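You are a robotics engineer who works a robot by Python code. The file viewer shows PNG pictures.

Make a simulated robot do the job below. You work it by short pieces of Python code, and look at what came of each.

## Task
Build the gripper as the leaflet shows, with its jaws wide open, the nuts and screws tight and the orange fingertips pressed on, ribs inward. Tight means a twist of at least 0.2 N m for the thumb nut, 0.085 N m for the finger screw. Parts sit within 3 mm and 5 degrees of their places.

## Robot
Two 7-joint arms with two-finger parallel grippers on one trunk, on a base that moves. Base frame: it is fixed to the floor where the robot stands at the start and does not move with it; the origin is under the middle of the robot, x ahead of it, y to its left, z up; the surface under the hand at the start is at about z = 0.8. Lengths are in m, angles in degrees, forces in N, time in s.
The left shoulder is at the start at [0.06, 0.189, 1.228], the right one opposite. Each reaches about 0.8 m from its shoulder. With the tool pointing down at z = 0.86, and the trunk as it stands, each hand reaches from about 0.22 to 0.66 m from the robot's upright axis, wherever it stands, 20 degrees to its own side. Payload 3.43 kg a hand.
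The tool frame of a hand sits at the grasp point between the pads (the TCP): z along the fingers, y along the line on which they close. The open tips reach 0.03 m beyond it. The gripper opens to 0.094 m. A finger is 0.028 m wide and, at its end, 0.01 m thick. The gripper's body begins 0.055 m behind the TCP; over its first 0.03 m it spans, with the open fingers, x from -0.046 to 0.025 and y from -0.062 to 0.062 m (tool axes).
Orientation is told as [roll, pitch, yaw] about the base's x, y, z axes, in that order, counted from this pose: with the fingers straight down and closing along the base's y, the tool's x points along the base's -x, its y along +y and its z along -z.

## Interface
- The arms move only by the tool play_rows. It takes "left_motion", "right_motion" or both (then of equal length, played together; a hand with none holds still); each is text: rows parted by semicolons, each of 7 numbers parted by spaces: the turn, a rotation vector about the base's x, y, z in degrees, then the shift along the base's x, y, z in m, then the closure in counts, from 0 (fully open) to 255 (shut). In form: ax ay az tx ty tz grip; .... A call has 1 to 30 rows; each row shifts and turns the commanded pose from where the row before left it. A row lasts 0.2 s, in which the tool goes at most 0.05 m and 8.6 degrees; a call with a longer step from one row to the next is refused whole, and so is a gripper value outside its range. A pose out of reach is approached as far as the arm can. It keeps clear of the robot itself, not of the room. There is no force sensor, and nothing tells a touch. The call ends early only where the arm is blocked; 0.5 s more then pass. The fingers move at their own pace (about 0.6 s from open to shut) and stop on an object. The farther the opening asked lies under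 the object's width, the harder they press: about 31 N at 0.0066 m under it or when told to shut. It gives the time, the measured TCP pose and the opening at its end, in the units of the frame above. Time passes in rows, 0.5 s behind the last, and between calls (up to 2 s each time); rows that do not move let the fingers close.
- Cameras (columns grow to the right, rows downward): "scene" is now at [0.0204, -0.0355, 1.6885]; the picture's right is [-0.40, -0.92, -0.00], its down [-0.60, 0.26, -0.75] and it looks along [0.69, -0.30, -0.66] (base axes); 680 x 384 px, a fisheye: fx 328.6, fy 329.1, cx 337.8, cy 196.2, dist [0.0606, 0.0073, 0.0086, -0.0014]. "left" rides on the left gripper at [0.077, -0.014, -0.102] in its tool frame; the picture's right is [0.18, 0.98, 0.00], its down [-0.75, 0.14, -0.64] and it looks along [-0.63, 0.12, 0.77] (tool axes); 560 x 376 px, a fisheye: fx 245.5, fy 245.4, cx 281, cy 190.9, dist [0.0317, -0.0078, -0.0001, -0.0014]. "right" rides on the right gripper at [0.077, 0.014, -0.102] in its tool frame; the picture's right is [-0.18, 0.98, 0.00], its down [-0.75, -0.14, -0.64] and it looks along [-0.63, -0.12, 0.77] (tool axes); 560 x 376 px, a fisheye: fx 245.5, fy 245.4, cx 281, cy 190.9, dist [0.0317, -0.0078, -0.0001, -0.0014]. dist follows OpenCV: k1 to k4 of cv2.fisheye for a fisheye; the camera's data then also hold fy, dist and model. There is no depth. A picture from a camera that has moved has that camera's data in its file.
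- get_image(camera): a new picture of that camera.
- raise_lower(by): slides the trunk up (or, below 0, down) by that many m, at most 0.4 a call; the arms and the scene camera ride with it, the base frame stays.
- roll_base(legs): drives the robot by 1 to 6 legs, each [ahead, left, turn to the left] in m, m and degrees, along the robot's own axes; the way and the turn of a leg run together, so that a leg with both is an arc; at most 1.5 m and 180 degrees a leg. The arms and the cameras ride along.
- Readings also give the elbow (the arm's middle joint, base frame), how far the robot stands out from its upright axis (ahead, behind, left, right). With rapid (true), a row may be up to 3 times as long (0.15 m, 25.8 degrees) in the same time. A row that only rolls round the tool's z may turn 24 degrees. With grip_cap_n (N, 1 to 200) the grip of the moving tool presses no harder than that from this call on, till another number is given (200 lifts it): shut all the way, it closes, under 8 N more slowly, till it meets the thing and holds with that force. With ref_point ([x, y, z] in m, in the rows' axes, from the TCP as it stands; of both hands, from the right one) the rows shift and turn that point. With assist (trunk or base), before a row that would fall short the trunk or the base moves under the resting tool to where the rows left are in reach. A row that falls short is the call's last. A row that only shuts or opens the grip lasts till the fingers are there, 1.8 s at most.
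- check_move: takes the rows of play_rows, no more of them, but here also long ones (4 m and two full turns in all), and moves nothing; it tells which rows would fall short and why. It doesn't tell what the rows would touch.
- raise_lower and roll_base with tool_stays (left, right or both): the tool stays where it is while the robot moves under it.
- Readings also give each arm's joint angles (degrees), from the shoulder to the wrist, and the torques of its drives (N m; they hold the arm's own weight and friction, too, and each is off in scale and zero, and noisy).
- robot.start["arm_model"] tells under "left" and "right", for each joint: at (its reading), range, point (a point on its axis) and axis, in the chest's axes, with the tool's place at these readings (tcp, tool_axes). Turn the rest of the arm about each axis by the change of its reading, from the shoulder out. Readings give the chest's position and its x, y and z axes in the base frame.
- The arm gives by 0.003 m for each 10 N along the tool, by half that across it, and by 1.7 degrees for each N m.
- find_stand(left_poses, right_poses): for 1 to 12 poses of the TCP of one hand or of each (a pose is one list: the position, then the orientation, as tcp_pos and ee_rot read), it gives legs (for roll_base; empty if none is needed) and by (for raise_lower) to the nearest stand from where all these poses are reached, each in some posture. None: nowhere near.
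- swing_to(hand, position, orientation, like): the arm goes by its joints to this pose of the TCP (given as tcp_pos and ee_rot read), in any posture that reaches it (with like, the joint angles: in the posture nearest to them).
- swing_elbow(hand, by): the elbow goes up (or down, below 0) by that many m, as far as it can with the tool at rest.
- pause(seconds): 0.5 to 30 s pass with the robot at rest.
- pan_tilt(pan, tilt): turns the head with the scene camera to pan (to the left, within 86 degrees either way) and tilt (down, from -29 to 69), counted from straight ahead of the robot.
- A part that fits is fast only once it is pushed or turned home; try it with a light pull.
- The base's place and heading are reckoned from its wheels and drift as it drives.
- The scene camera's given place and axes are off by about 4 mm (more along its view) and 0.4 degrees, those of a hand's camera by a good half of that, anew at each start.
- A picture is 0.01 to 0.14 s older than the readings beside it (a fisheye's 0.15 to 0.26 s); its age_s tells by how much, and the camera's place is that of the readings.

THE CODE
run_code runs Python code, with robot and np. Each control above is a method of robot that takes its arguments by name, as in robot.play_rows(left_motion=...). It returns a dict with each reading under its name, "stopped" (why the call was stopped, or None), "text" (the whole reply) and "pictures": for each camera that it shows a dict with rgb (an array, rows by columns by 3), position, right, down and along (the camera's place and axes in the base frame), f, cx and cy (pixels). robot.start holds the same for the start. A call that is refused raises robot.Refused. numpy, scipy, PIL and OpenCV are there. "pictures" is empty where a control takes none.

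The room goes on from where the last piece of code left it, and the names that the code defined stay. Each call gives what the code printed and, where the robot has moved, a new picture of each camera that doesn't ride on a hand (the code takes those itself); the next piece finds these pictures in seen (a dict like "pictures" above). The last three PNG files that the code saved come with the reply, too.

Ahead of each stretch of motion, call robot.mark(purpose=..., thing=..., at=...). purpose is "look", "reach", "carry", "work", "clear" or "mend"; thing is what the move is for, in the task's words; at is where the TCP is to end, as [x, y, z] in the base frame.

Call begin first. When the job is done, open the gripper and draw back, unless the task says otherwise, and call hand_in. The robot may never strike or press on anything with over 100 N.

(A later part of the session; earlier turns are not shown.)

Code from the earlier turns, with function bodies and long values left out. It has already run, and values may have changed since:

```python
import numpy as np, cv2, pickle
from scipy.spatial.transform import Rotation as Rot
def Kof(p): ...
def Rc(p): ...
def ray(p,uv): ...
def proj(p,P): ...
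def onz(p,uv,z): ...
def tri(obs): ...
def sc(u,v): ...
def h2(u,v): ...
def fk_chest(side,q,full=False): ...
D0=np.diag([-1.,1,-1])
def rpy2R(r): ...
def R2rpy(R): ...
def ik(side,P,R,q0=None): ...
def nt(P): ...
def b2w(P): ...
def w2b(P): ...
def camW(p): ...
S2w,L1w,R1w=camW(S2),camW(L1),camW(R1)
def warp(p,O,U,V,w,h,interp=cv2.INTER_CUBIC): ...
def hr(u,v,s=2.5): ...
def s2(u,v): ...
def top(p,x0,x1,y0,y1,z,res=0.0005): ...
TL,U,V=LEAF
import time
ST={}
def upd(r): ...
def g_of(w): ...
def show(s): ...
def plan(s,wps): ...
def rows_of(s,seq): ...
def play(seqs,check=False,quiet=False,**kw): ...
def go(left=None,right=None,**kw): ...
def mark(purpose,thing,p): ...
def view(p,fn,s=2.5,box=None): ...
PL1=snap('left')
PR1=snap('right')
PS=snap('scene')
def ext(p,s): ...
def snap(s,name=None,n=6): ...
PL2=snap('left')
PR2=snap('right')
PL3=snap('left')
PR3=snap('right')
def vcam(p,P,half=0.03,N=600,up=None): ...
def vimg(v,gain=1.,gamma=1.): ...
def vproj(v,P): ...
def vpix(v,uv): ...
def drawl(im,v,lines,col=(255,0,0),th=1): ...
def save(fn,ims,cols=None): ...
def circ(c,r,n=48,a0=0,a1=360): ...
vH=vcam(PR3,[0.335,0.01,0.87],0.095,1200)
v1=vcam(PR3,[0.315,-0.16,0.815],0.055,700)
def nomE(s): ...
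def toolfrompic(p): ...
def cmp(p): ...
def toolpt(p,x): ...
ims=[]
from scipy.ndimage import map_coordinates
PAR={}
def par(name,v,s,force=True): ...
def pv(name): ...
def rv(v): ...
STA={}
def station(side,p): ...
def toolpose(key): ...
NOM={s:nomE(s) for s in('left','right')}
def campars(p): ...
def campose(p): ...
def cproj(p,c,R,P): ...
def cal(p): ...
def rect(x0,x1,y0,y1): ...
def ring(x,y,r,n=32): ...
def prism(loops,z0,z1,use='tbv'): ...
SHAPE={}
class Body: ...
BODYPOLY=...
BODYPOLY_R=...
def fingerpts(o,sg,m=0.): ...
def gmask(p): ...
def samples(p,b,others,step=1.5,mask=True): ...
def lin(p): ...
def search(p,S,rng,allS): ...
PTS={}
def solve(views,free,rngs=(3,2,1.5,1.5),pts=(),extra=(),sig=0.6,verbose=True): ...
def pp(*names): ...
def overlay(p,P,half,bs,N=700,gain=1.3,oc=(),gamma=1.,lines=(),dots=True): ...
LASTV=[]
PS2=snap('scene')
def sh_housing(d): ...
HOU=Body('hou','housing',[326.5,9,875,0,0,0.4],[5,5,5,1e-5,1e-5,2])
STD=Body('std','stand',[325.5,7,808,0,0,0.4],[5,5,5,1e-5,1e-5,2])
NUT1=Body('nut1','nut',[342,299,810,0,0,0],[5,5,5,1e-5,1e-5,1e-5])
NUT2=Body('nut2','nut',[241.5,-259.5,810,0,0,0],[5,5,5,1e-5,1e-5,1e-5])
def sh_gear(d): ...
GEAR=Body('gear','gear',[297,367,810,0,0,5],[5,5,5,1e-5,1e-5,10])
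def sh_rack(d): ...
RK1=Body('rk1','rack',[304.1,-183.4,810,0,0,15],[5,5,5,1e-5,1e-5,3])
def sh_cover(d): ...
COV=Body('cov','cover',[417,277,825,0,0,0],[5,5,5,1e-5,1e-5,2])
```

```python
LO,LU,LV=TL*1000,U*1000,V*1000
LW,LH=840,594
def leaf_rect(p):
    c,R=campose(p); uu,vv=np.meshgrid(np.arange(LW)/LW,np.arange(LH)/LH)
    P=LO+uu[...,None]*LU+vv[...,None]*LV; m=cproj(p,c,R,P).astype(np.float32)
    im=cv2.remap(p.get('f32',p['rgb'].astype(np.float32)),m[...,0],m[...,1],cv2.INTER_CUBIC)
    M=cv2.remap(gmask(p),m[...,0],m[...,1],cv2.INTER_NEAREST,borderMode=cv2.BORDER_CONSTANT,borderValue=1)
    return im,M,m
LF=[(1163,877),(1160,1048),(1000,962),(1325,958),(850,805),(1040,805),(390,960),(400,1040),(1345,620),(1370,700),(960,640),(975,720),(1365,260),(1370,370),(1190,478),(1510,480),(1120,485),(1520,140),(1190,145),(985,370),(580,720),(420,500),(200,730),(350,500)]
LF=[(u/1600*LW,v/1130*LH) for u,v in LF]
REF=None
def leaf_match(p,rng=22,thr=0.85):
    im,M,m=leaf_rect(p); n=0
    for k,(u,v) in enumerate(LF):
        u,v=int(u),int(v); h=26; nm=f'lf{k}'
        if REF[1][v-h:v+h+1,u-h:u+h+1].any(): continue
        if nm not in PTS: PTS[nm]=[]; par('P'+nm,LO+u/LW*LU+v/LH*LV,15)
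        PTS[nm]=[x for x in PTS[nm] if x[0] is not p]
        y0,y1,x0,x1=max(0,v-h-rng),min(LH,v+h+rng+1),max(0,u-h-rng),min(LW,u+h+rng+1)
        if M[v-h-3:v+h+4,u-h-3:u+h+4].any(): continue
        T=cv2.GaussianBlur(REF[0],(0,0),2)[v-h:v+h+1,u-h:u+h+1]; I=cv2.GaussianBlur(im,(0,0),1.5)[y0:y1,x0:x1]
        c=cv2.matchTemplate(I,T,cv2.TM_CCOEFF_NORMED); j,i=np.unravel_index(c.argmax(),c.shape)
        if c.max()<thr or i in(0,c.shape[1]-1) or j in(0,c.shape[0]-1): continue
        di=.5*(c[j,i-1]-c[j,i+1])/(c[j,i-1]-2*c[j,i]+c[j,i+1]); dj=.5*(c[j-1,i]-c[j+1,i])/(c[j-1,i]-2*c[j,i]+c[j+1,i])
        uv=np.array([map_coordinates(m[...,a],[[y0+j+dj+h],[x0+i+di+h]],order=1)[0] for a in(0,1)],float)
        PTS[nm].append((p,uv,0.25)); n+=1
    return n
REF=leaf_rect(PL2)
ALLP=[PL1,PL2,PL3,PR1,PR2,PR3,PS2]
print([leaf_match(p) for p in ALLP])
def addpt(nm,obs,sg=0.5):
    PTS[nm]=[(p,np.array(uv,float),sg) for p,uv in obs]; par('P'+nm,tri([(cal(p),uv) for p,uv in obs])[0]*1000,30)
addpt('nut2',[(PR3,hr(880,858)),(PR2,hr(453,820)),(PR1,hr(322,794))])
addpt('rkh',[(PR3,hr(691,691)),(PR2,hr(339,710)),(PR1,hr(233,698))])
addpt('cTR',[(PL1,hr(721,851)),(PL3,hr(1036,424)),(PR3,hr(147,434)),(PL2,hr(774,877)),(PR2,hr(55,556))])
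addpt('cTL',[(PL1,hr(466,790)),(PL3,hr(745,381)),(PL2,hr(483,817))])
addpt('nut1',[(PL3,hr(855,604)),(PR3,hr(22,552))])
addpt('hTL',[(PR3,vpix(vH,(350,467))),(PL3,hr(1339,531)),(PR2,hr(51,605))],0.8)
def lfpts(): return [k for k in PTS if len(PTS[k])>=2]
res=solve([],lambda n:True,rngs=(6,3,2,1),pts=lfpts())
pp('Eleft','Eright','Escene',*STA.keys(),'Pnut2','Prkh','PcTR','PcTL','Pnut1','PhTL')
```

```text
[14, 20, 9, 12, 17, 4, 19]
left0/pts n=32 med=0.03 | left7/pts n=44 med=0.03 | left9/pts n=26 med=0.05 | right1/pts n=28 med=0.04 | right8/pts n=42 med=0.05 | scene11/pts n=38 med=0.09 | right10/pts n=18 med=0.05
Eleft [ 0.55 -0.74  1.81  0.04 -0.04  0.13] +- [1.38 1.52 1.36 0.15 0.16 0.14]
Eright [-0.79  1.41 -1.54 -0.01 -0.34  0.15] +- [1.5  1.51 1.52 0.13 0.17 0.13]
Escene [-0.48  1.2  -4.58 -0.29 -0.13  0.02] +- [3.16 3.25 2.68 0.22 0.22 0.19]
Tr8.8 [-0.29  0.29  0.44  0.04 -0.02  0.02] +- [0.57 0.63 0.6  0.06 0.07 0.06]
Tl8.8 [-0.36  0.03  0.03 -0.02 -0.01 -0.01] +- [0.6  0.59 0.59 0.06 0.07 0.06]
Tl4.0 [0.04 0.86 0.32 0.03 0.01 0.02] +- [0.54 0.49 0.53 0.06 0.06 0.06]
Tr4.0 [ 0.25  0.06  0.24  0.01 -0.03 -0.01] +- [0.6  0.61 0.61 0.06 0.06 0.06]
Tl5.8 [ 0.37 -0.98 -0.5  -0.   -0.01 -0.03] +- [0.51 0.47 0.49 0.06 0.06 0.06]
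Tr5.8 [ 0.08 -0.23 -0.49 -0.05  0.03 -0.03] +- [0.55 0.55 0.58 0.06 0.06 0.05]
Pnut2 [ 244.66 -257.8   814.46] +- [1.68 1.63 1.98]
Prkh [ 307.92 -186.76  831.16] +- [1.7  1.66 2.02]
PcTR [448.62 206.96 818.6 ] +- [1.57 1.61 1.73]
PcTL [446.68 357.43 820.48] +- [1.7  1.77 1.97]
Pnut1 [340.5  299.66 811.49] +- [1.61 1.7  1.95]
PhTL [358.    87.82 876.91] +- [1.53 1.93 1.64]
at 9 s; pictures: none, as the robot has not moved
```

```python
def setb(b,v):
    PAR['B'+b.name]['v'][:]=v; PAR['B'+b.name]['m'][:]=v
setb(HOU,[330.5,12,877,0,0,0.3]); setb(STD,[329.5,10,809,0,0,0.3]); setb(COV,[420.5,282.3,819.5,0,0,0]); setb(NUT1,[*pv('Pnut1'),0,0,0]); setb(NUT2,[*pv('Pnut2'),0,0,0]); setb(RK1,[307.3,-181.8,813,0,0,15])
g=onz(cal(PL3),hr(666,690),0.8115)*1000; setb(GEAR,[*g,0,0,-5]); 
c=onz(cal(PL3),vpix(LASTV[-1],(385,383)),0.8115)*1000; t=onz(cal(PL3),vpix(LASTV[-1],(470,155)),0.8115)*1000; print(c,t,np.degrees(np.arctan2(*(t-c)[1::-1])))
setb(GEAR,[*c,0,0,np.degrees(np.arctan2(*(t-c)[1::-1]))])
VIEWS=[(PL1,[COV],[]),(PL2,[COV],[]),(PL3,[COV,GEAR,NUT1,HOU,STD],[]),(PR1,[HOU,STD,RK1,NUT2],[]),(PR2,[HOU,STD,RK1,NUT2],[]),(PR3,[HOU,STD,RK1,NUT2,COV,NUT1],[]),(PS2,[HOU,COV,NUT1,NUT2,GEAR],[STD])]
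t0=time.time()
res=solve(VIEWS,lambda n:n[0]=='B',rngs=(3,2),pts=[])
res=solve(VIEWS,lambda n:True,rngs=(2,2,1.5,1.5),pts=[k for k in lfpts() if k.startswith('lf')])
print(time.time()-t0)
pp('Eleft','Eright','Escene',*[k for k in PAR if k[0] in 'BD'])
save('a.png',[overlay(PR3,[326,9,865],90,[HOU,STD],750),overlay(PR3,[312,-160,815],55,[RK1],750),overlay(PL1,[417,277,825],95,[NUT1,COV],750),overlay(PL3,[297,367,810],20,[GEAR],750)],2)
```

```text
[294.8714 364.9449 811.5   ] [308.3801 363.2792 811.5   ] -7.029239674075099
left0/cov n=475 med=0.28 | left7/cov n=399 med=0.33 | left9/cov n=227 med=0.67 | left9/gear n=122 med=0.14 | left9/nut1 n=29 med=0.19 | left9/hou n=60 med=0.82 | left9/std n=61 med=0.24 | right1/hou n=139 med=0.26 | right1/std n=44 med=0.36 | right1/rk1 n=128 med=0.36 | right1/nut2 n=52 med=0.18 | right8/hou n=318 med=0.30 | right8/std n=64 med=0.28 | right8/rk1 n=148 med=0.38 | right8/nut2 n=52 med=0.29 | right10/hou n=624 med=0.28 | right10/std n=84 med=0.21 | right10/rk1 n=248 med=0.33 | right10/nut2 n=84 med=0.20 | right10/cov n=251 med=0.47 | right10/nut1 n=15 med=0.19 | scene11/hou n=311 med=0.62 | scene11/cov n=268 med=0.34 | scene11/nut1 n=50 med=0.17 | scene11/nut2 n=50 med=0.47 | scene11/gear n=63 med=0.64
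left0/cov n=666 med=0.11 | left7/cov n=589 med=0.09 | left9/cov n=322 med=0.12 | left9/gear n=112 med=0.13 | left9/nut1 n=32 med=0.21 | left9/hou n=63 med=0.83 | left9/std n=65 med=0.18 | right1/hou n=144 med=0.15 | right1/std n=47 med=0.22 | right1/rk1 n=129 med=0.26 | right1/nut2 n=52 med=0.17 | right8/hou n=320 med=0.14 | right8/std n=74 med=0.25 | right8/rk1 n=152 med=0.19 | right8/nut2 n=52 med=0.18 | right10/hou n=618 med=0.12 | right10/std n=95 med=0.18 | right10/rk1 n=240 med=0.12 | right10/nut2 n=84 med=0.16 | right10/cov n=368 med=0.13 | right10/nut1 n=15 med=0.07 | scene11/hou n=320 med=0.27 | scene11/cov n=358 med=0.28 | scene11/nut1 n=50 med=0.11 | scene11/nut2 n=50 med=0.21 | scene11/gear n=63 med=0.53 | left0/pts n=28 med=0.04 | left7/pts n=40 med=0.04 | left9/pts n=18 med=0.04 | right1/pts n=24 med=0.03 | right8/pts n=34 med=0.04 | scene11/pts n=38 med=0.09 | right10/pts n=8 med=0.04
4.0944342613220215
Eleft [ 1.02 -1.42  2.26 -0.05 -0.13 -0.  ] +- [1.15 1.23 1.11 0.09 0.11 0.12]
Eright [-0.87  2.2  -3.04  0.17 -0.26  0.21] +- [1.23 1.26 1.18 0.08 0.1  0.11]
Escene [ 2.59  0.97 -2.38 -0.27 -0.31 -0.08] +- [2.34 2.37 2.09 0.18 0.17 0.15]
Dhousing [27.67 75.26 22.22 69.48 10.5  17.44 39.58 13.77 29.47  2.03 10.47  3.83 -1.16] +- [0.09 0.21 0.08 0.21 2.   0.16 0.15 0.18 0.21 0.17 0.47 0.22 0.36]
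Bhou [329.5   12.05 878.56   0.     0.    -0.01] +- [1.05 1.07 1.1  0.   0.   0.11]
Dstand [44.81 49.9   8.   20.   25.  ] +- [0.23 0.21 3.   0.   0.  ]
Bstd [329.64  13.39 806.36   0.     0.     0.03] +- [1.11 1.08 1.17 0.   0.   0.23]
Dnut [12.26  3.13 10.  ] +- [0.07 0.13 0.  ]
Bnut1 [339.25 300.34 811.83   0.     0.     0.  ] +- [1.18 1.23 1.28 0.   0.   0.  ]
Bnut2 [ 244.4  -257.91  815.22    0.      0.      0.  ] +- [1.2  1.22 1.21 0.   0.   0.  ]
Dgear [13.3   9.16  4.22 10.    0.96  1.56] +- [0.26 0.23 0.15 0.   0.18 0.14]
Bgear [295.02 364.98 809.71   0.     0.    -5.93] +- [1.52 1.32 3.12 0.   0.   0.45]
Drack [ 7.05 11.97 18.65 -4.67  2.83 21.95 12.21 14.93 14.97 66.96 14.46 10.88 64.11  6.28 10.    0.65  2.24] +- [0.11 0.16 0.65 0.28 0.17 0.3  0.27 0.25 0.28 0.42 0.34 0.47 0.36 0.08 0.   0.26 0.21]
Brk1 [ 306.79 -181.74  811.78    0.      0.     15.04] +- [1.16 1.18 1.22 0.   0.   0.22]
Dcover [28.   75.73 39.89 20.24 11.75 29.98  3.22  7.6   8.47 67.41  0.02] +- [0.07 0.17 0.15 0.25 0.27 0.18 0.12 0.04 0.12 0.18 0.11]
Bcov [420.1  282.5  819.37   0.     0.     0.07] +- [1.18 1.22 1.17 0.   0.   0.12]
at 9 s; pictures: a.png
```

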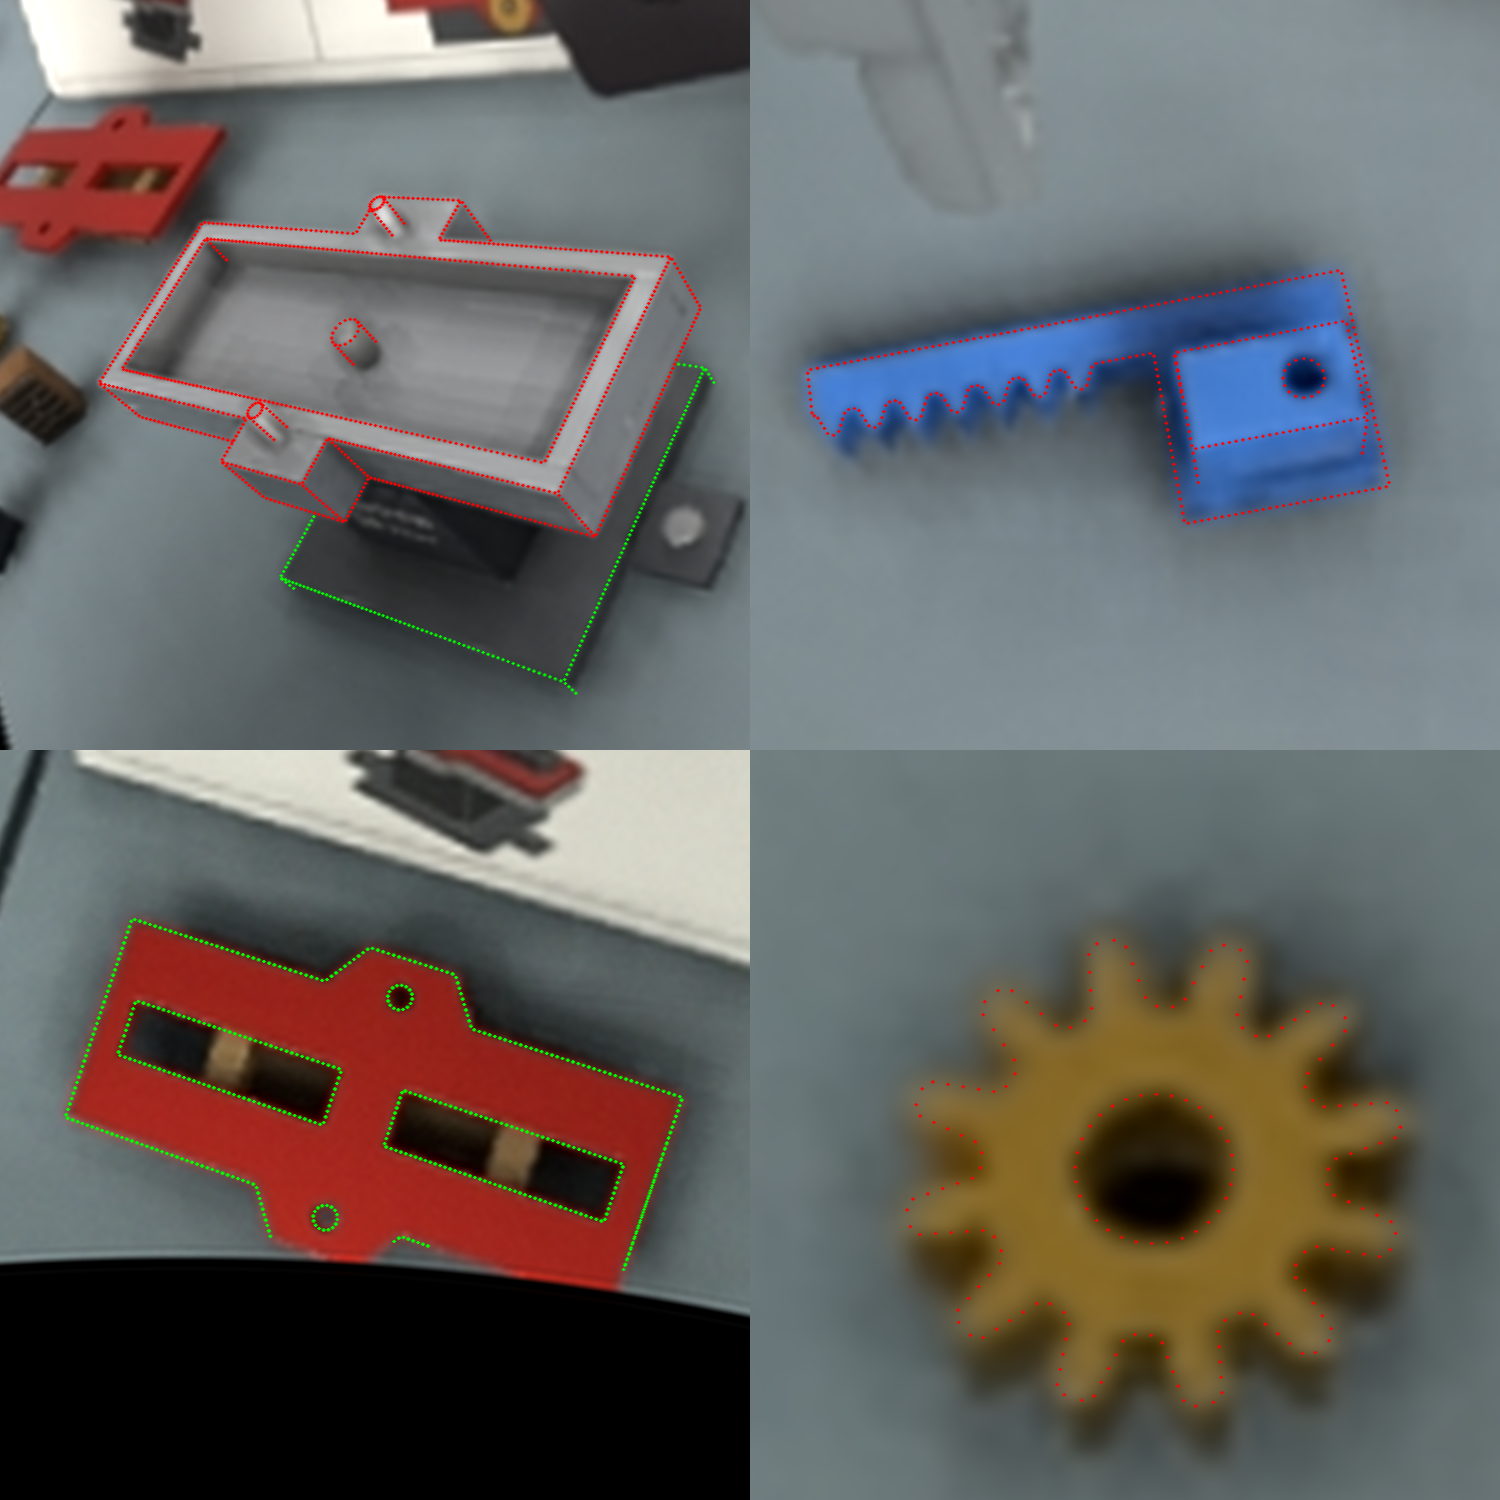

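```python
def tp(p,x,side=None):
    a,T=toolpose(station(side or p['cam'],p)); return a+np.array(x,float)@T.T
ims=[];FV=[]
for p in (PL1,PL2,PR2,PR3):
    o=p['st'][p['cam']]['o']*1000
    for sg in(1,-1):
        v=vcam(cal(p),tp(p,[2,sg*(o/2+3),25])/1000,0.018,400); im=vimg(v,1.5).astype(np.float32); 
        im=np.clip((im-im.mean())*1.6+140,0,255).astype(np.uint8); FV.append((p,sg,v))
        drawl(im,v,[tp(p,[14,sg*o/2,30])/1000,tp(p,[-14,sg*o/2,30])/1000])
        ims.append(im)
save('a.png',ims,4)
def blob(p,uv,r=9):
    g=p.get('f32',p['rgb'].astype(np.float32)).mean(2); u,v=np.round(uv).astype(int)
    return cv2.resize(np.clip(g[v-14:v+15,u-14:u+15]*3,0,255).astype(np.uint8),None,fx=13,fy=13,interpolation=cv2.INTER_CUBIC)
SCR={'left':[hr(355,277),hr(469,281),hr(843,315),hr(1002,342)],'right':[hr(365,359),hr(520,333),hr(901,292),hr(1019,287)]}
save('b.png',[blob(p,uv) for p in(PL3,PR3) for uv in SCR[p['cam']]],4)
print({k:np.round(v) for k,v in SCR.items()})
```

```text
{'left': array([[417., 264.],
       [372., 263.],
       [222., 249.],
       [158., 238.]]), 'right': array([[413., 232.],
       [351., 242.],
       [199., 258.],
       [152., 260.]])}
at 9 s; pictures: a.png, b.png
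```

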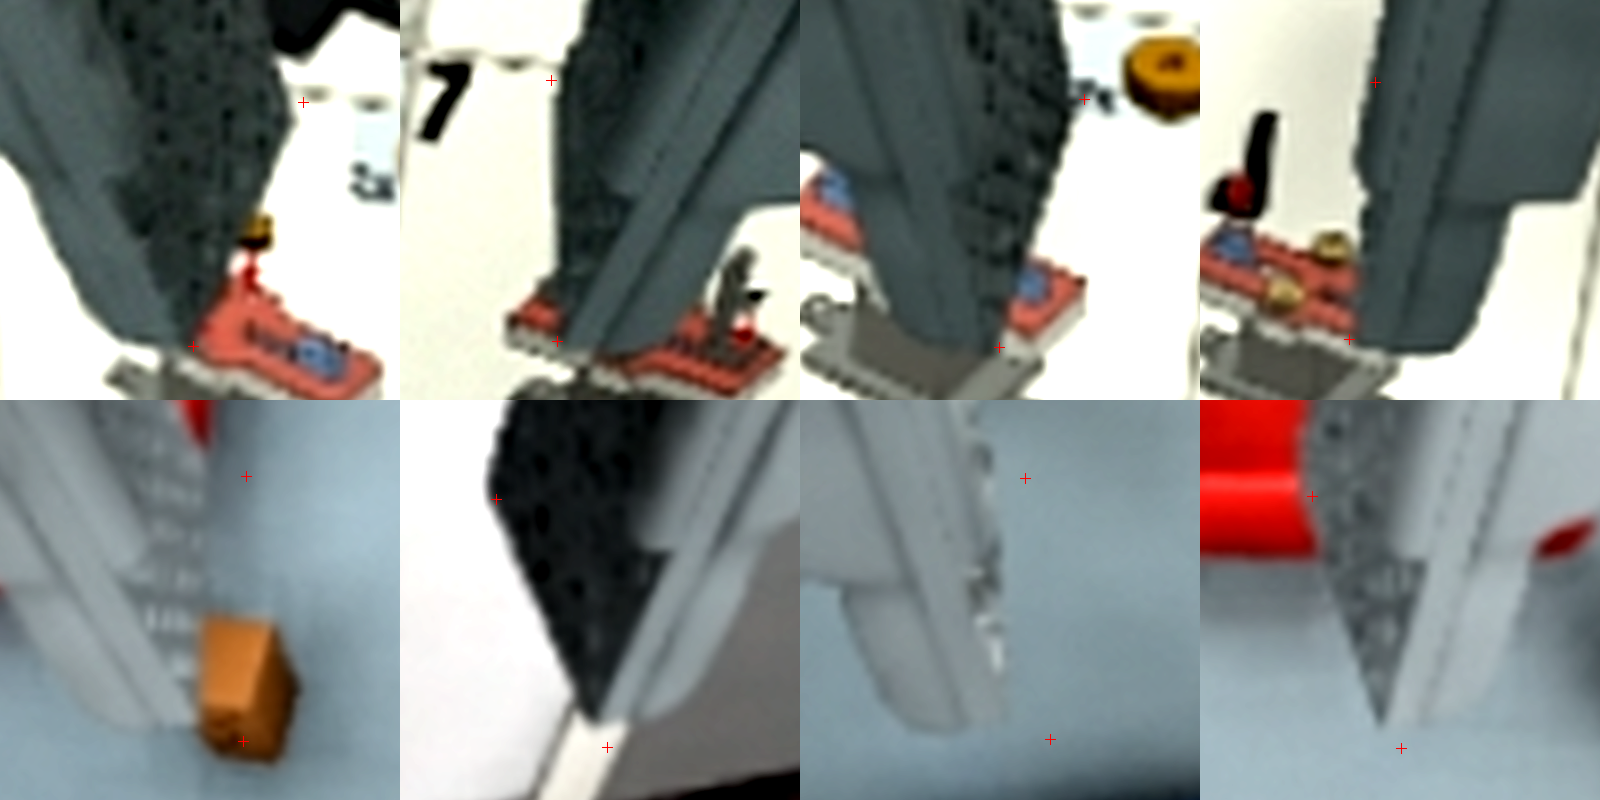

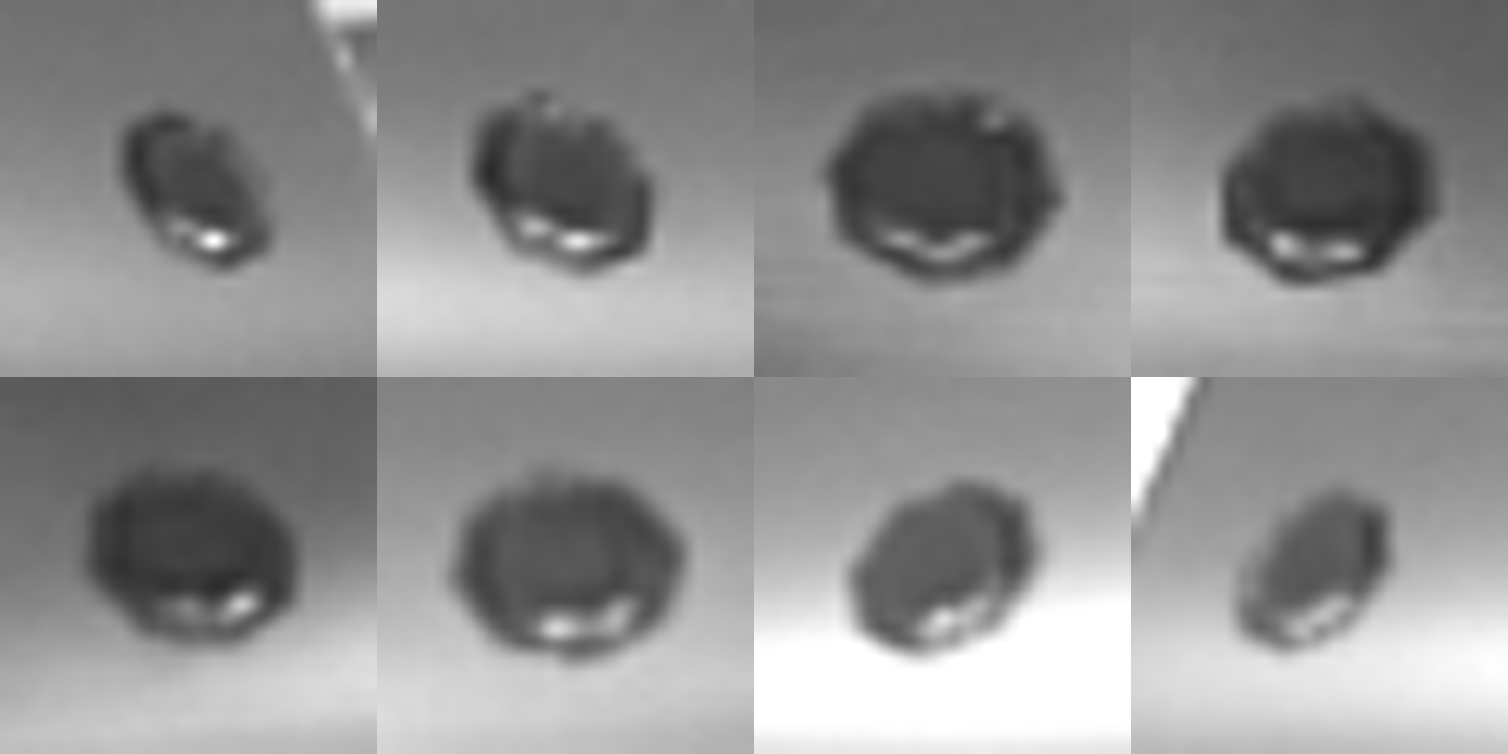

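```python
par('Gtip',[14,0,30,-14],[.6,.5,.4,.8]); par('Gscrew',[22,-60,27,47],[10,10,10,10])
def toolblock(p,fn,uv,sg,pars):
    def f():
        E=pv('E'+p['cam']); t,M=NOM[p['cam']]
        return cproj(p,t*1000+E[:3],rv(E[3:])@M,np.array(fn()))-uv
    return dict(f=f,pars=['E'+p['cam']]+pars,w=np.ones(2)/sg**2,c=3*sg,tag=(p['cam'],pars[0]))
XB=[]
A=[(183,346),(160,345),(193,349),(159,350),(202,322),(197,323),(207,323),(183,327)]; B={0:(293,122),1:(153,103),2:(274,112),5:(87,90),7:(98,80)}
for k,(p,sg,v) in enumerate(FV):
    o=p['st'][p['cam']]['o']*1000
    XB.append(toolblock(p,lambda sg=sg,o=o:[pv('Gtip')[0],sg*(o/2+pv('Gtip')[1]),pv('Gtip')[2]],vpix(v,A[k]),0.9 if k in(4,6) else 0.5,['Gtip']))
    if k in B: XB.append(toolblock(p,lambda sg=sg,o=o:[pv('Gtip')[3],sg*(o/2+pv('Gtip')[1]),pv('Gtip')[2]],vpix(v,B[k]),1.2,['Gtip']))
cs={'left':[(196,191),(186,184),(188,186),(198,191)],'right':[(192,181),(192,191),(190,191),(182,194)]}
for p in (PL3,PR3):
    for k in range(4):
        uv=np.round(SCR[p['cam']][k])+(np.array(cs[p['cam']][k])-188)/13
        XB.append(toolblock(p,lambda k=k:[pv('Gscrew')[0],[1,1,-1,-1][k]*pv('Gscrew')[[3,2,2,3][k]],pv('Gscrew')[1]],uv,0.4,['Gscrew']))
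def tie(f,pars,sg,tag='tie'): return dict(f=lambda:np.atleast_1d(f()),pars=pars,w=np.ones(len(np.atleast_1d(f())))/sg**2,c=1e3,tag=('x',tag))
XT=[tie(lambda:pv('Bnut1')[2]-pv('Bnut2')[2],['Bnut1','Bnut2'],0.3),tie(lambda:pv('Bgear')[2]-pv('Brk1')[2],['Bgear','Brk1'],1.0),tie(lambda:pv('Bhou')[[0,1,5]]-pv('Bstd')[[0,1,5]],['Bhou','Bstd'],0.3)]
PAR['Dcover']['v'][-1]=PAR['Dcover']['m'][-1]=3; PAR['Dcover']['s'][-1]=1e-5; setb(COV,[420.1,282.5,820.5,0,0,0])
res=solve([],['Eleft','Eright','Gtip','Gscrew'],rngs=(3,3,3,3),extra=XB); pp('Eleft','Eright','Gtip','Gscrew'); print([np.round(B_['e'],1) for B_ in res['blocks']])
VIEWS=[(PL1,[COV],[]),(PL2,[COV],[]),(PL3,[COV,GEAR,NUT1,STD],[HOU]),(PR1,[HOU,STD,RK1,NUT2],[]),(PR2,[HOU,STD,RK1,NUT2],[]),(PR3,[HOU,STD,RK1,NUT2,COV,NUT1],[]),(PS2,[HOU,COV,NUT1,NUT2],[STD])]
def lfp(): return [k for k in lfpts() if k.startswith('lf')]
res=solve([],lambda n:True,rngs=(3,2),pts=lfpts(),extra=XB)
res=solve(VIEWS,lambda n:n[0]=='B',rngs=(3,2))
res=solve(VIEWS,lambda n:True,rngs=(2,2,1.5,1.5),pts=lfp(),extra=XB+XT)
pp('Eleft','Eright','Escene','Gtip',*STA,*[k for k in PAR if k[0] in 'BD'])
```

```text
left/Gtip n=14 med=0.37 | right/Gtip n=12 med=0.31 | left/Gscrew n=8 med=0.08 | right/Gscrew n=8 med=0.13
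Eleft [-0.14 -1.97  1.09 -0.17  0.14 -0.07] +- [0.72 0.44 0.88 0.13 0.18 0.15]
Eright [-0.67 -1.58  0.35 -0.14 -0.18 -0.07] +- [0.72 0.37 0.89 0.11 0.19 0.15]
Gtip [ 13.58   0.76  29.95 -13.13] +- [0.48 0.25 0.39 0.55]
Gscrew [ 23.52 -62.94  21.45  39.06] +- [0.96 0.88 0.36 0.64]
[array([-0.3, -0.6]), array([0.3, 0.7]), array([-0.1, -0.3]), array([-0.5,  1. ]), array([ 0.4, -0.3]), array([ 0.3, -0.2]), array([0.8, 0.8]), array([1. , 0.4]), array([ 0.4, -0.3]), array([-0.2,  0.8]), array([0.3, 0.6]), array([0. , 0.1]), array([-0.1, -0.2]), array([-0.2, -0.1]), array([-0. ,  0.2]), array([ 0.1, -0.1]), array([-0.1,  0. ]), array([-0.2, -0.1]), array([-0. , -0.1]), array([-0. ,  0.2]), array([-0.1,  0.1])]
left0/pts n=32 med=0.04 | left7/pts n=44 med=0.03 | left9/pts n=26 med=0.05 | right1/pts n=28 med=0.04 | right8/pts n=42 med=0.05 | scene11/pts n=38 med=0.09 | right10/pts n=18 med=0.05 | left/Gtip n=14 med=0.39 | right/Gtip n=12 med=0.26 | left/Gscrew n=8 med=0.08 | right/Gscrew n=8 med=0.20
left0/cov n=481 med=0.11 | left7/cov n=402 med=0.17 | left9/cov n=237 med=0.34 | left9/gear n=112 med=0.13 | left9/nut1 n=28 med=0.18 | left9/std n=65 med=0.19 | right1/hou n=144 med=0.12 | right1/std n=49 med=0.29 | right1/rk1 n=130 med=0.27 | right1/nut2 n=52 med=0.16 | right8/hou n=320 med=0.24 | right8/std n=74 med=0.47 | right8/rk1 n=152 med=0.28 | right8/nut2 n=52 med=0.24 | right10/hou n=627 med=0.16 | right10/std n=99 med=0.21 | right10/rk1 n=236 med=0.16 | right10/nut2 n=84 med=0.17 | right10/cov n=254 med=0.40 | right10/nut1 n=15 med=0.18 | scene11/hou n=312 med=0.46 | scene11/cov n=267 med=0.31 | scene11/nut1 n=50 med=0.18 | scene11/nut2 n=50 med=0.39
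left0/cov n=481 med=0.11 | left7/cov n=403 med=0.14 | left9/cov n=235 med=0.21 | left9/gear n=112 med=0.13 | left9/nut1 n=28 med=0.22 | left9/std n=64 med=0.19 | right1/hou n=144 med=0.11 | right1/std n=45 med=0.21 | right1/rk1 n=129 med=0.28 | right1/nut2 n=52 med=0.18 | right8/hou n=321 med=0.13 | right8/std n=75 med=0.23 | right8/rk1 n=152 med=0.20 | right8/nut2 n=52 med=0.20 | right10/hou n=617 med=0.12 | right10/std n=95 med=0.18 | right10/rk1 n=236 med=0.13 | right10/nut2 n=84 med=0.18 | right10/cov n=261 med=0.27 | right10/nut1 n=15 med=0.15 | scene11/hou n=320 med=0.27 | scene11/cov n=268 med=0.29 | scene11/nut1 n=50 med=0.10 | scene11/nut2 n=50 med=0.27 | left0/pts n=28 med=0.02 | left7/pts n=40 med=0.04 | left9/pts n=18 med=0.03 | right1/pts n=24 med=0.04 | right8/pts n=34 med=0.04 | scene11/pts n=38 med=0.09 | right10/pts n=8 med=0.03 | left/Gtip n=14 med=0.44 | right/Gtip n=12 med=0.30 | left/Gscrew n=8 med=0.10 | right/Gscrew n=8 med=0.18 | x/tie n=5 med=0.06
Eleft [ 0.5  -1.99  0.86 -0.16 -0.05  0.01] +- [0.6  0.27 0.73 0.08 0.11 0.08]
Eright [ 0.   -1.25  0.23 -0.09 -0.49  0.1 ] +- [0.59 0.2  0.74 0.06 0.09 0.06]
Escene [ 3.11  1.48 -4.14 -0.24 -0.31 -0.03] +- [2.2  2.36 1.65 0.18 0.16 0.13]
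Gtip [ 13.52   0.87  29.89 -13.28] +- [0.45 0.22 0.38 0.54]
Tr8.8 [-0.38  1.16  1.49  0.    0.01  0.  ] +- [0.39 0.4  0.41 0.05 0.06 0.05]
Tl8.8 [-0.97  0.48  0.15  0.02  0.01 -0.04] +- [0.49 0.48 0.47 0.06 0.06 0.05]
Tl4.0 [ 0.15  0.41 -0.12  0.01  0.    0.05] +- [0.46 0.43 0.41 0.06 0.06 0.05]
Tr4.0 [ 0.41  0.01  0.25  0.02 -0.04 -0.03] +- [0.51 0.52 0.57 0.05 0.06 0.05]
Tl5.8 [ 0.5  -1.37 -1.09 -0.02 -0.03 -0.04] +- [0.44 0.42 0.4  0.05 0.06 0.05]
Tr5.8 [ 0.35 -0.5  -0.39 -0.03 -0.01 -0.01] +- [0.45 0.46 0.52 0.05 0.06 0.05]
Dhousing [27.87 76.13 22.4  70.28 10.5  17.47 39.83 14.02 29.66  2.07 10.4   3.91 -1.28] +- [0.08 0.16 0.08 0.17 2.   0.16 0.13 0.18 0.2  0.17 0.48 0.22 0.35]
Bhou [330.09  11.92 876.56   0.     0.    -0.03] +- [0.67 0.43 0.83 0.   0.   0.07]
Dstand [44.91 49.96  8.   20.   25.  ] +- [0.21 0.18 3.   0.   0.  ]
Bstd [329.95  11.89 805.73   0.     0.     0.09] +- [0.71 0.41 0.88 0.   0.   0.18]
Dnut [12.29  3.15 10.  ] +- [0.07 0.14 0.  ]
Bnut1 [339.24 300.27 812.16   0.     0.     0.  ] +- [0.77 0.52 0.91 0.   0.   0.  ]
Bnut2 [ 245.09 -259.47  812.21    0.      0.      0.  ] +- [0.71 0.43 0.9  0.   0.   0.  ]
Dgear [13.38  9.21  4.25 10.    0.96  1.57] +- [0.19 0.19 0.14 0.   0.18 0.14]
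Bgear [295.1  365.23 809.62   0.     0.    -5.97] +- [0.82 0.56 1.34 0.   0.   0.44]
Drack [ 7.08 11.99 18.51 -4.68  2.84 22.04 12.22 14.9  15.05 67.25 14.51 10.91 64.35  6.29 10.    0.65  2.25] +- [0.11 0.17 0.65 0.29 0.17 0.3  0.28 0.26 0.28 0.41 0.34 0.48 0.36 0.08 0.   0.26 0.21]
Brk1 [ 307.42 -183.09  809.56    0.      0.     15.05] +- [0.72 0.45 0.96 0.   0.   0.2 ]
Dcover [27.99 75.91 39.97 20.34 11.66 30.22  3.41  7.68  8.38 67.5   3.  ] +- [0.08 0.13 0.19 0.32 0.36 0.22 0.15 0.05 0.14 0.19 0.  ]
Bcov [420.22 282.46 819.72   0.     0.     0.02] +- [0.75 0.48 0.87 0.   0.   0.09]
at 9 s; pictures: none, as the robot has not moved
```

```python
OFF={}
def setoff(p,side=None,rot=True):
    s=side or p['cam']; a,T=toolpose(station(s,p)); C=p['cmd'][s]
    OFF[s]=(a-C['p']*1000, T@C['R'].T)
    print(s,'true',np.round(a,2),np.round(R2rpy(T),2),'true-cmd',np.round(OFF[s][0],2),np.round(Rot.from_matrix(OFF[s][1]).as_rotvec(degrees=True),2))
def W(s,p,yaw=None,rpy=None,R=None,ro=False,**k):
    """waypoint from a wanted true pose (mm)"""
    d=dict(p=(np.array(p,float)-OFF[s][0])/1000,**k)
    if yaw is not None: rpy=[0,0,yaw]
    if rpy is not None: R=rpy2R(rpy)
    if R is not None: d['R']=OFF[s][1].T@R if ro else R
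    return d
setoff(PL3);setoff(PR3)
mark('reach','gear',[0.295,0.365,0.832])
r=go([W('left',[295.1,365.2,856],9,g=g_of(0.040),n=4)])
PL4=snap('left'); cmp(PL4)
def locate(p,bs,oc=(),free=(),rngs=(3,2,1.5,1.5),leaf=True,**k):
    pts=[]
    if leaf and p['cam']!='scene':
        leaf_match(p,rng=10)
        pts=[n for n in lfp() if any(x[0] is p for x in PTS[n])]
    keep={n:PTS[n] for n in pts}
    for n in pts: PTS[n]=[x for x in PTS[n] if x[0] is p]
    try: res=solve([(p,bs,oc)],[campars(p)[1]]+list(free),rngs=rngs,pts=pts,**k)
    finally: PTS.update(keep)
    return res
locate(PL4,[GEAR,NUT1,COV,STD],[HOU]); setoff(PL4)
VIEWS.append((PL4,[GEAR,NUT1,COV],[HOU]))
def fullfit(extra=(),rngs=(1.5,1.5),verbose=False): return solve(VIEWS,lambda n:True,rngs=rngs,pts=lfp(),extra=XB+XT+list(extra),verbose=verbose)
fullfit(); setoff(PL4); pp('Bgear','Dgear','Bnut1','Eleft')
view(PL4,'b.png'); save('a.png',[overlay(PL4,pv('Bgear')[:3],30,[GEAR],900)])
```

```text
left true [303.38 356.66 920.94] [-0.14 -0.21 -0.12] true-cmd [-1.62  2.66  0.94] [-0.14 -0.21 -0.12]
right true [ 308.98 -188.43  951.83] [-0.23 -0.15 11.95] true-cmd [-1.02  1.57  1.83] [-0.2  -0.19 -0.05]
left: p=[0.2951 0.3649 0.8561] rpy=[0.  0.2 9.3] open=0.0403 | meas-cmd mm=[-1.62  2.37  1.04] deg=[-0.03  0.2   0.3 ]
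   q=[ 36.3  38.1  42.7  99.6   7.   -0.3 -34.3] tau=[ -0.58 -12.13  -7.65  -0.4    0.06   0.03  -0.04] chest=[ 0.0011 -0.0014  1.2156] t=10.2
left12 cmd [0.2967 0.3625 0.8551] | pic [-0.4  4.3  0.4] [-0.05  0.21  0.28] | read [-1.6  2.4  1. ] [-0.03  0.2   0.3 ] | fk [-3.9  0.6  0.8] [-0.12  0.11  0.38]
left12/gear n=167 med=0.13 | left12/nut1 n=63 med=0.33 | left12/cov n=250 med=0.21 | left12/pts n=4 med=0.07
left true [295.61 364.57 857.37] [-0.11  0.14  9.26] true-cmd [-1.11  2.03  2.3 ] [-0.13  0.13  0.26]
left true [295.52 364.82 856.87] [-0.08  0.17  9.27] true-cmd [-1.2   2.28  1.81] [-0.1   0.16  0.27]
Bgear [294.85 365.48 809.25   0.     0.    -5.98] +- [0.76 0.48 1.15 0.   0.   0.26]
Dgear [13.42  9.18  4.24 10.    1.    1.52] +- [0.16 0.14 0.08 0.   0.12 0.1 ]
Bnut1 [339.02 300.47 812.25   0.     0.     0.  ] +- [0.73 0.43 0.88 0.   0.   0.  ]
Eleft [ 0.65 -1.93  0.74 -0.14 -0.06  0.03] +- [0.58 0.26 0.73 0.07 0.09 0.08]
at 10 s; pictures: scene, b.png, a.png
```

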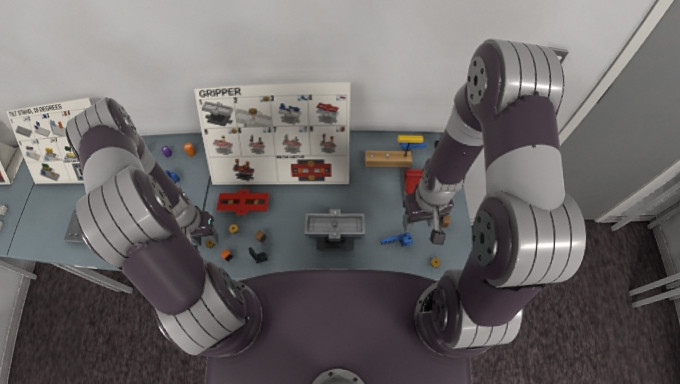

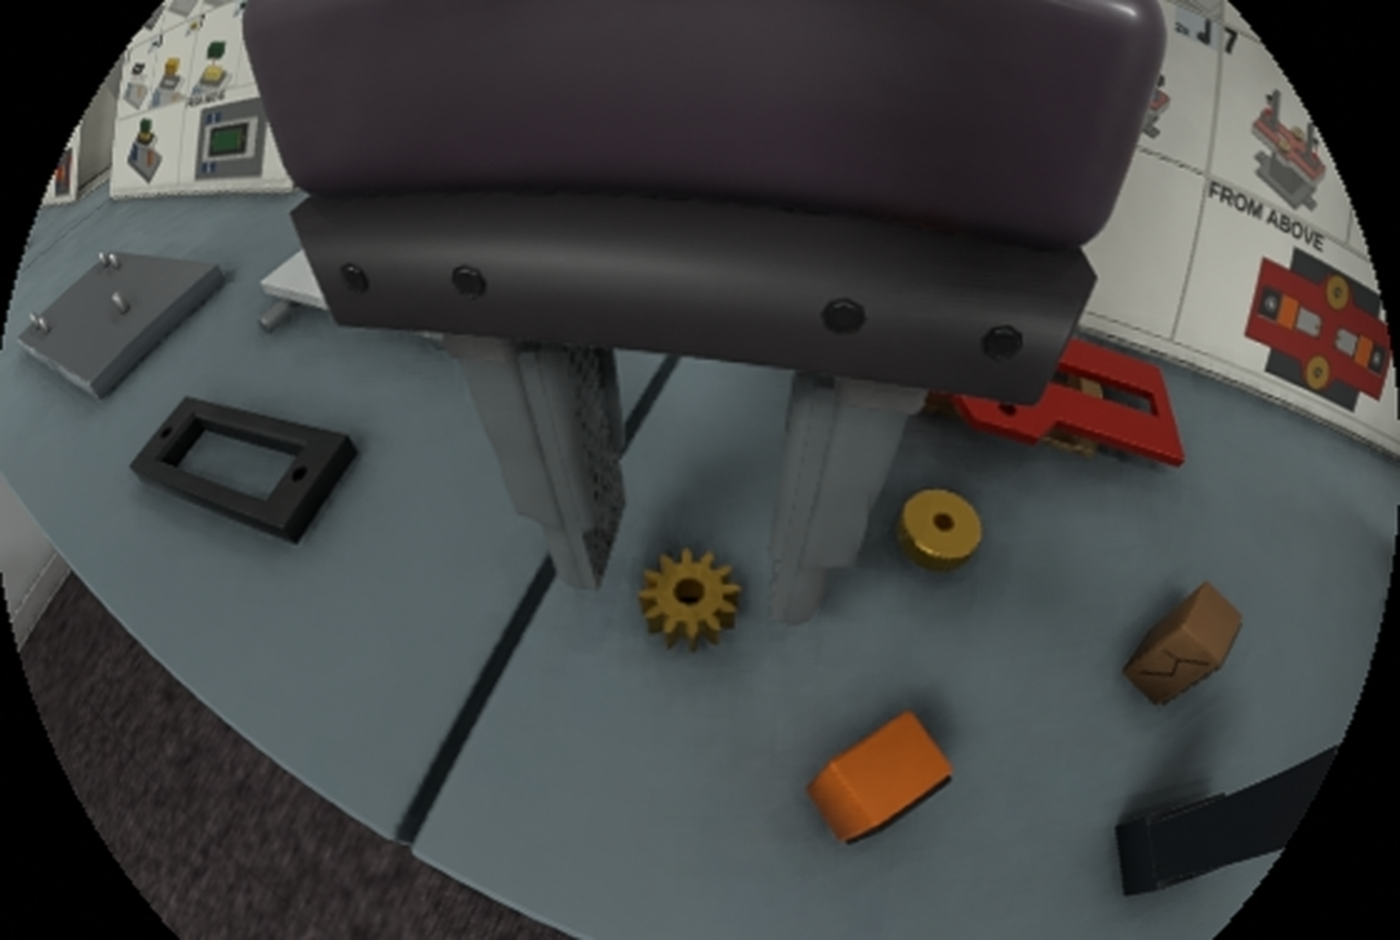

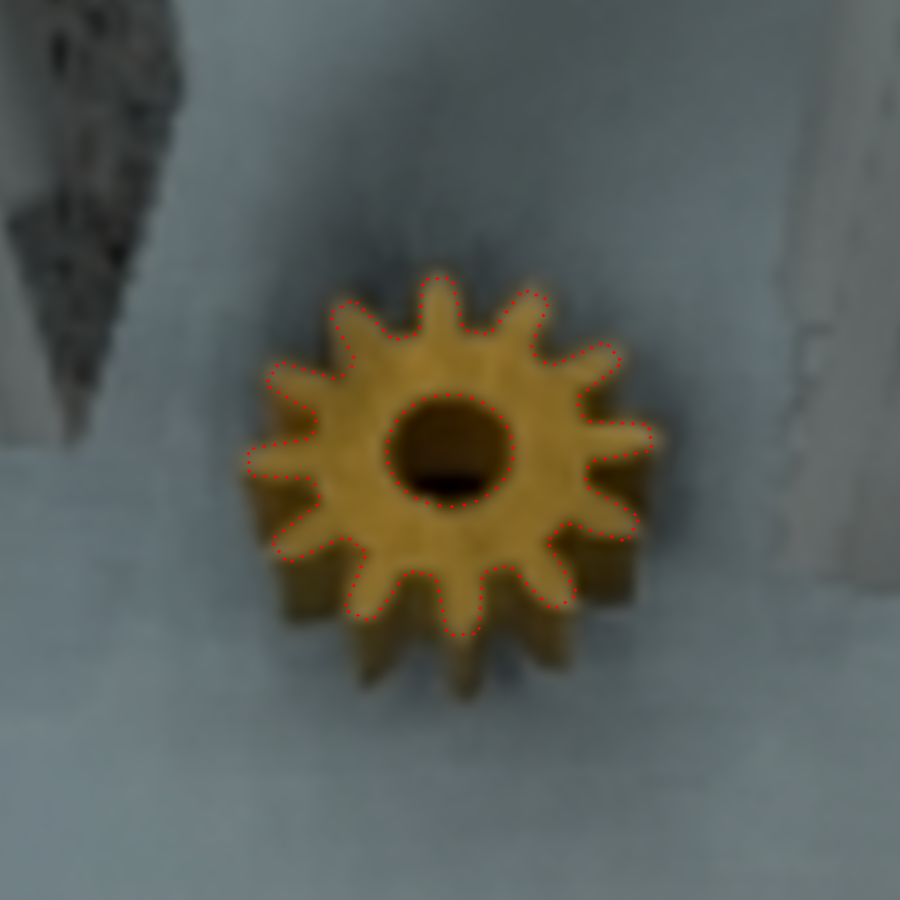

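```python
mark('reach','gear',[0.295,0.3655,0.8315])
r=go([W('left',[294.9,365.5,831.5],8.8,n=3),dict(n=1),dict(g=255,n=1)],grip_cap_n=20)
PL5=snap('left'); cmp(PL5)
locate(PL5,[NUT1,COV,STD],[HOU]); setoff(PL5)
def tohand(b,p,side,name=None,sig=[2,2,2,1,1,3]):
    t,R=b.pose(p); a,T=toolpose(station(side,p)); T=T@D0
    Rl=T.T@R; yaw=np.degrees(np.arctan2(Rl[1,0],Rl[0,0])); tl=Rot.from_matrix(Rl@rv([0,0,-yaw])).as_rotvec(degrees=True)
    return Body(name or b.name+'H',b.shape,[*(T.T@(t-a)),tl[0],tl[1],yaw],sig,hand=side)
GH=tohand(GEAR,PL5,'left',sig=[1.5,1.5,.3,.5,.5,3]); pp('BgearH')
solve([(PL5,[GH],[])],['BgearH']); pp('BgearH')
view(PL5,'b.png'); save('a.png',[overlay(PL5,pv('Bgear')[:3],30,[GH],900)])
```

```text
left: p=[0.2952 0.3649 0.8296] rpy=[0.1 0.3 8.7] open=0.0259 | meas-cmd mm=[-0.85  1.7  -0.09] deg=[ 0.05  0.31 -0.1 ]
   q=[ 36.4  41.1  46.6  93.5   3.7  -1.1 -31.7] tau=[ -0.73 -11.35  -7.39  -0.28   0.11   0.05  -0.07] chest=[ 0.0011 -0.0013  1.2154] t=12.4
left13 cmd [0.2961 0.3632 0.8297] | pic [0.1 3.2 0.5] [-0.1   0.2  -0.09] | read [-0.9  1.7 -0.1] [ 0.05  0.31 -0.1 ] | fk [-3.4  0.7  0.7] [-0.1   0.13 -0.02]
left13/nut1 n=94 med=0.21 | left13/cov n=228 med=0.19 | left13/pts n=4 med=0.06
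left true [295.09 365.97 830.51] [-0.04  0.24  8.75] true-cmd [-1.01  2.75  0.82] [-0.07  0.23 -0.05]
BgearH [ -0.23  -0.43 -21.26   0.04  -0.24 -14.74] +- [1.5 1.5 0.3 0.5 0.5 3. ]
left13/gearH n=126 med=0.14
BgearH [ -0.87  -0.05 -21.23  -0.03  -0.31 -14.9 ] +- [0.19 0.07 0.29 0.47 0.43 0.33]
at 12 s; pictures: scene, b.png, a.png
```

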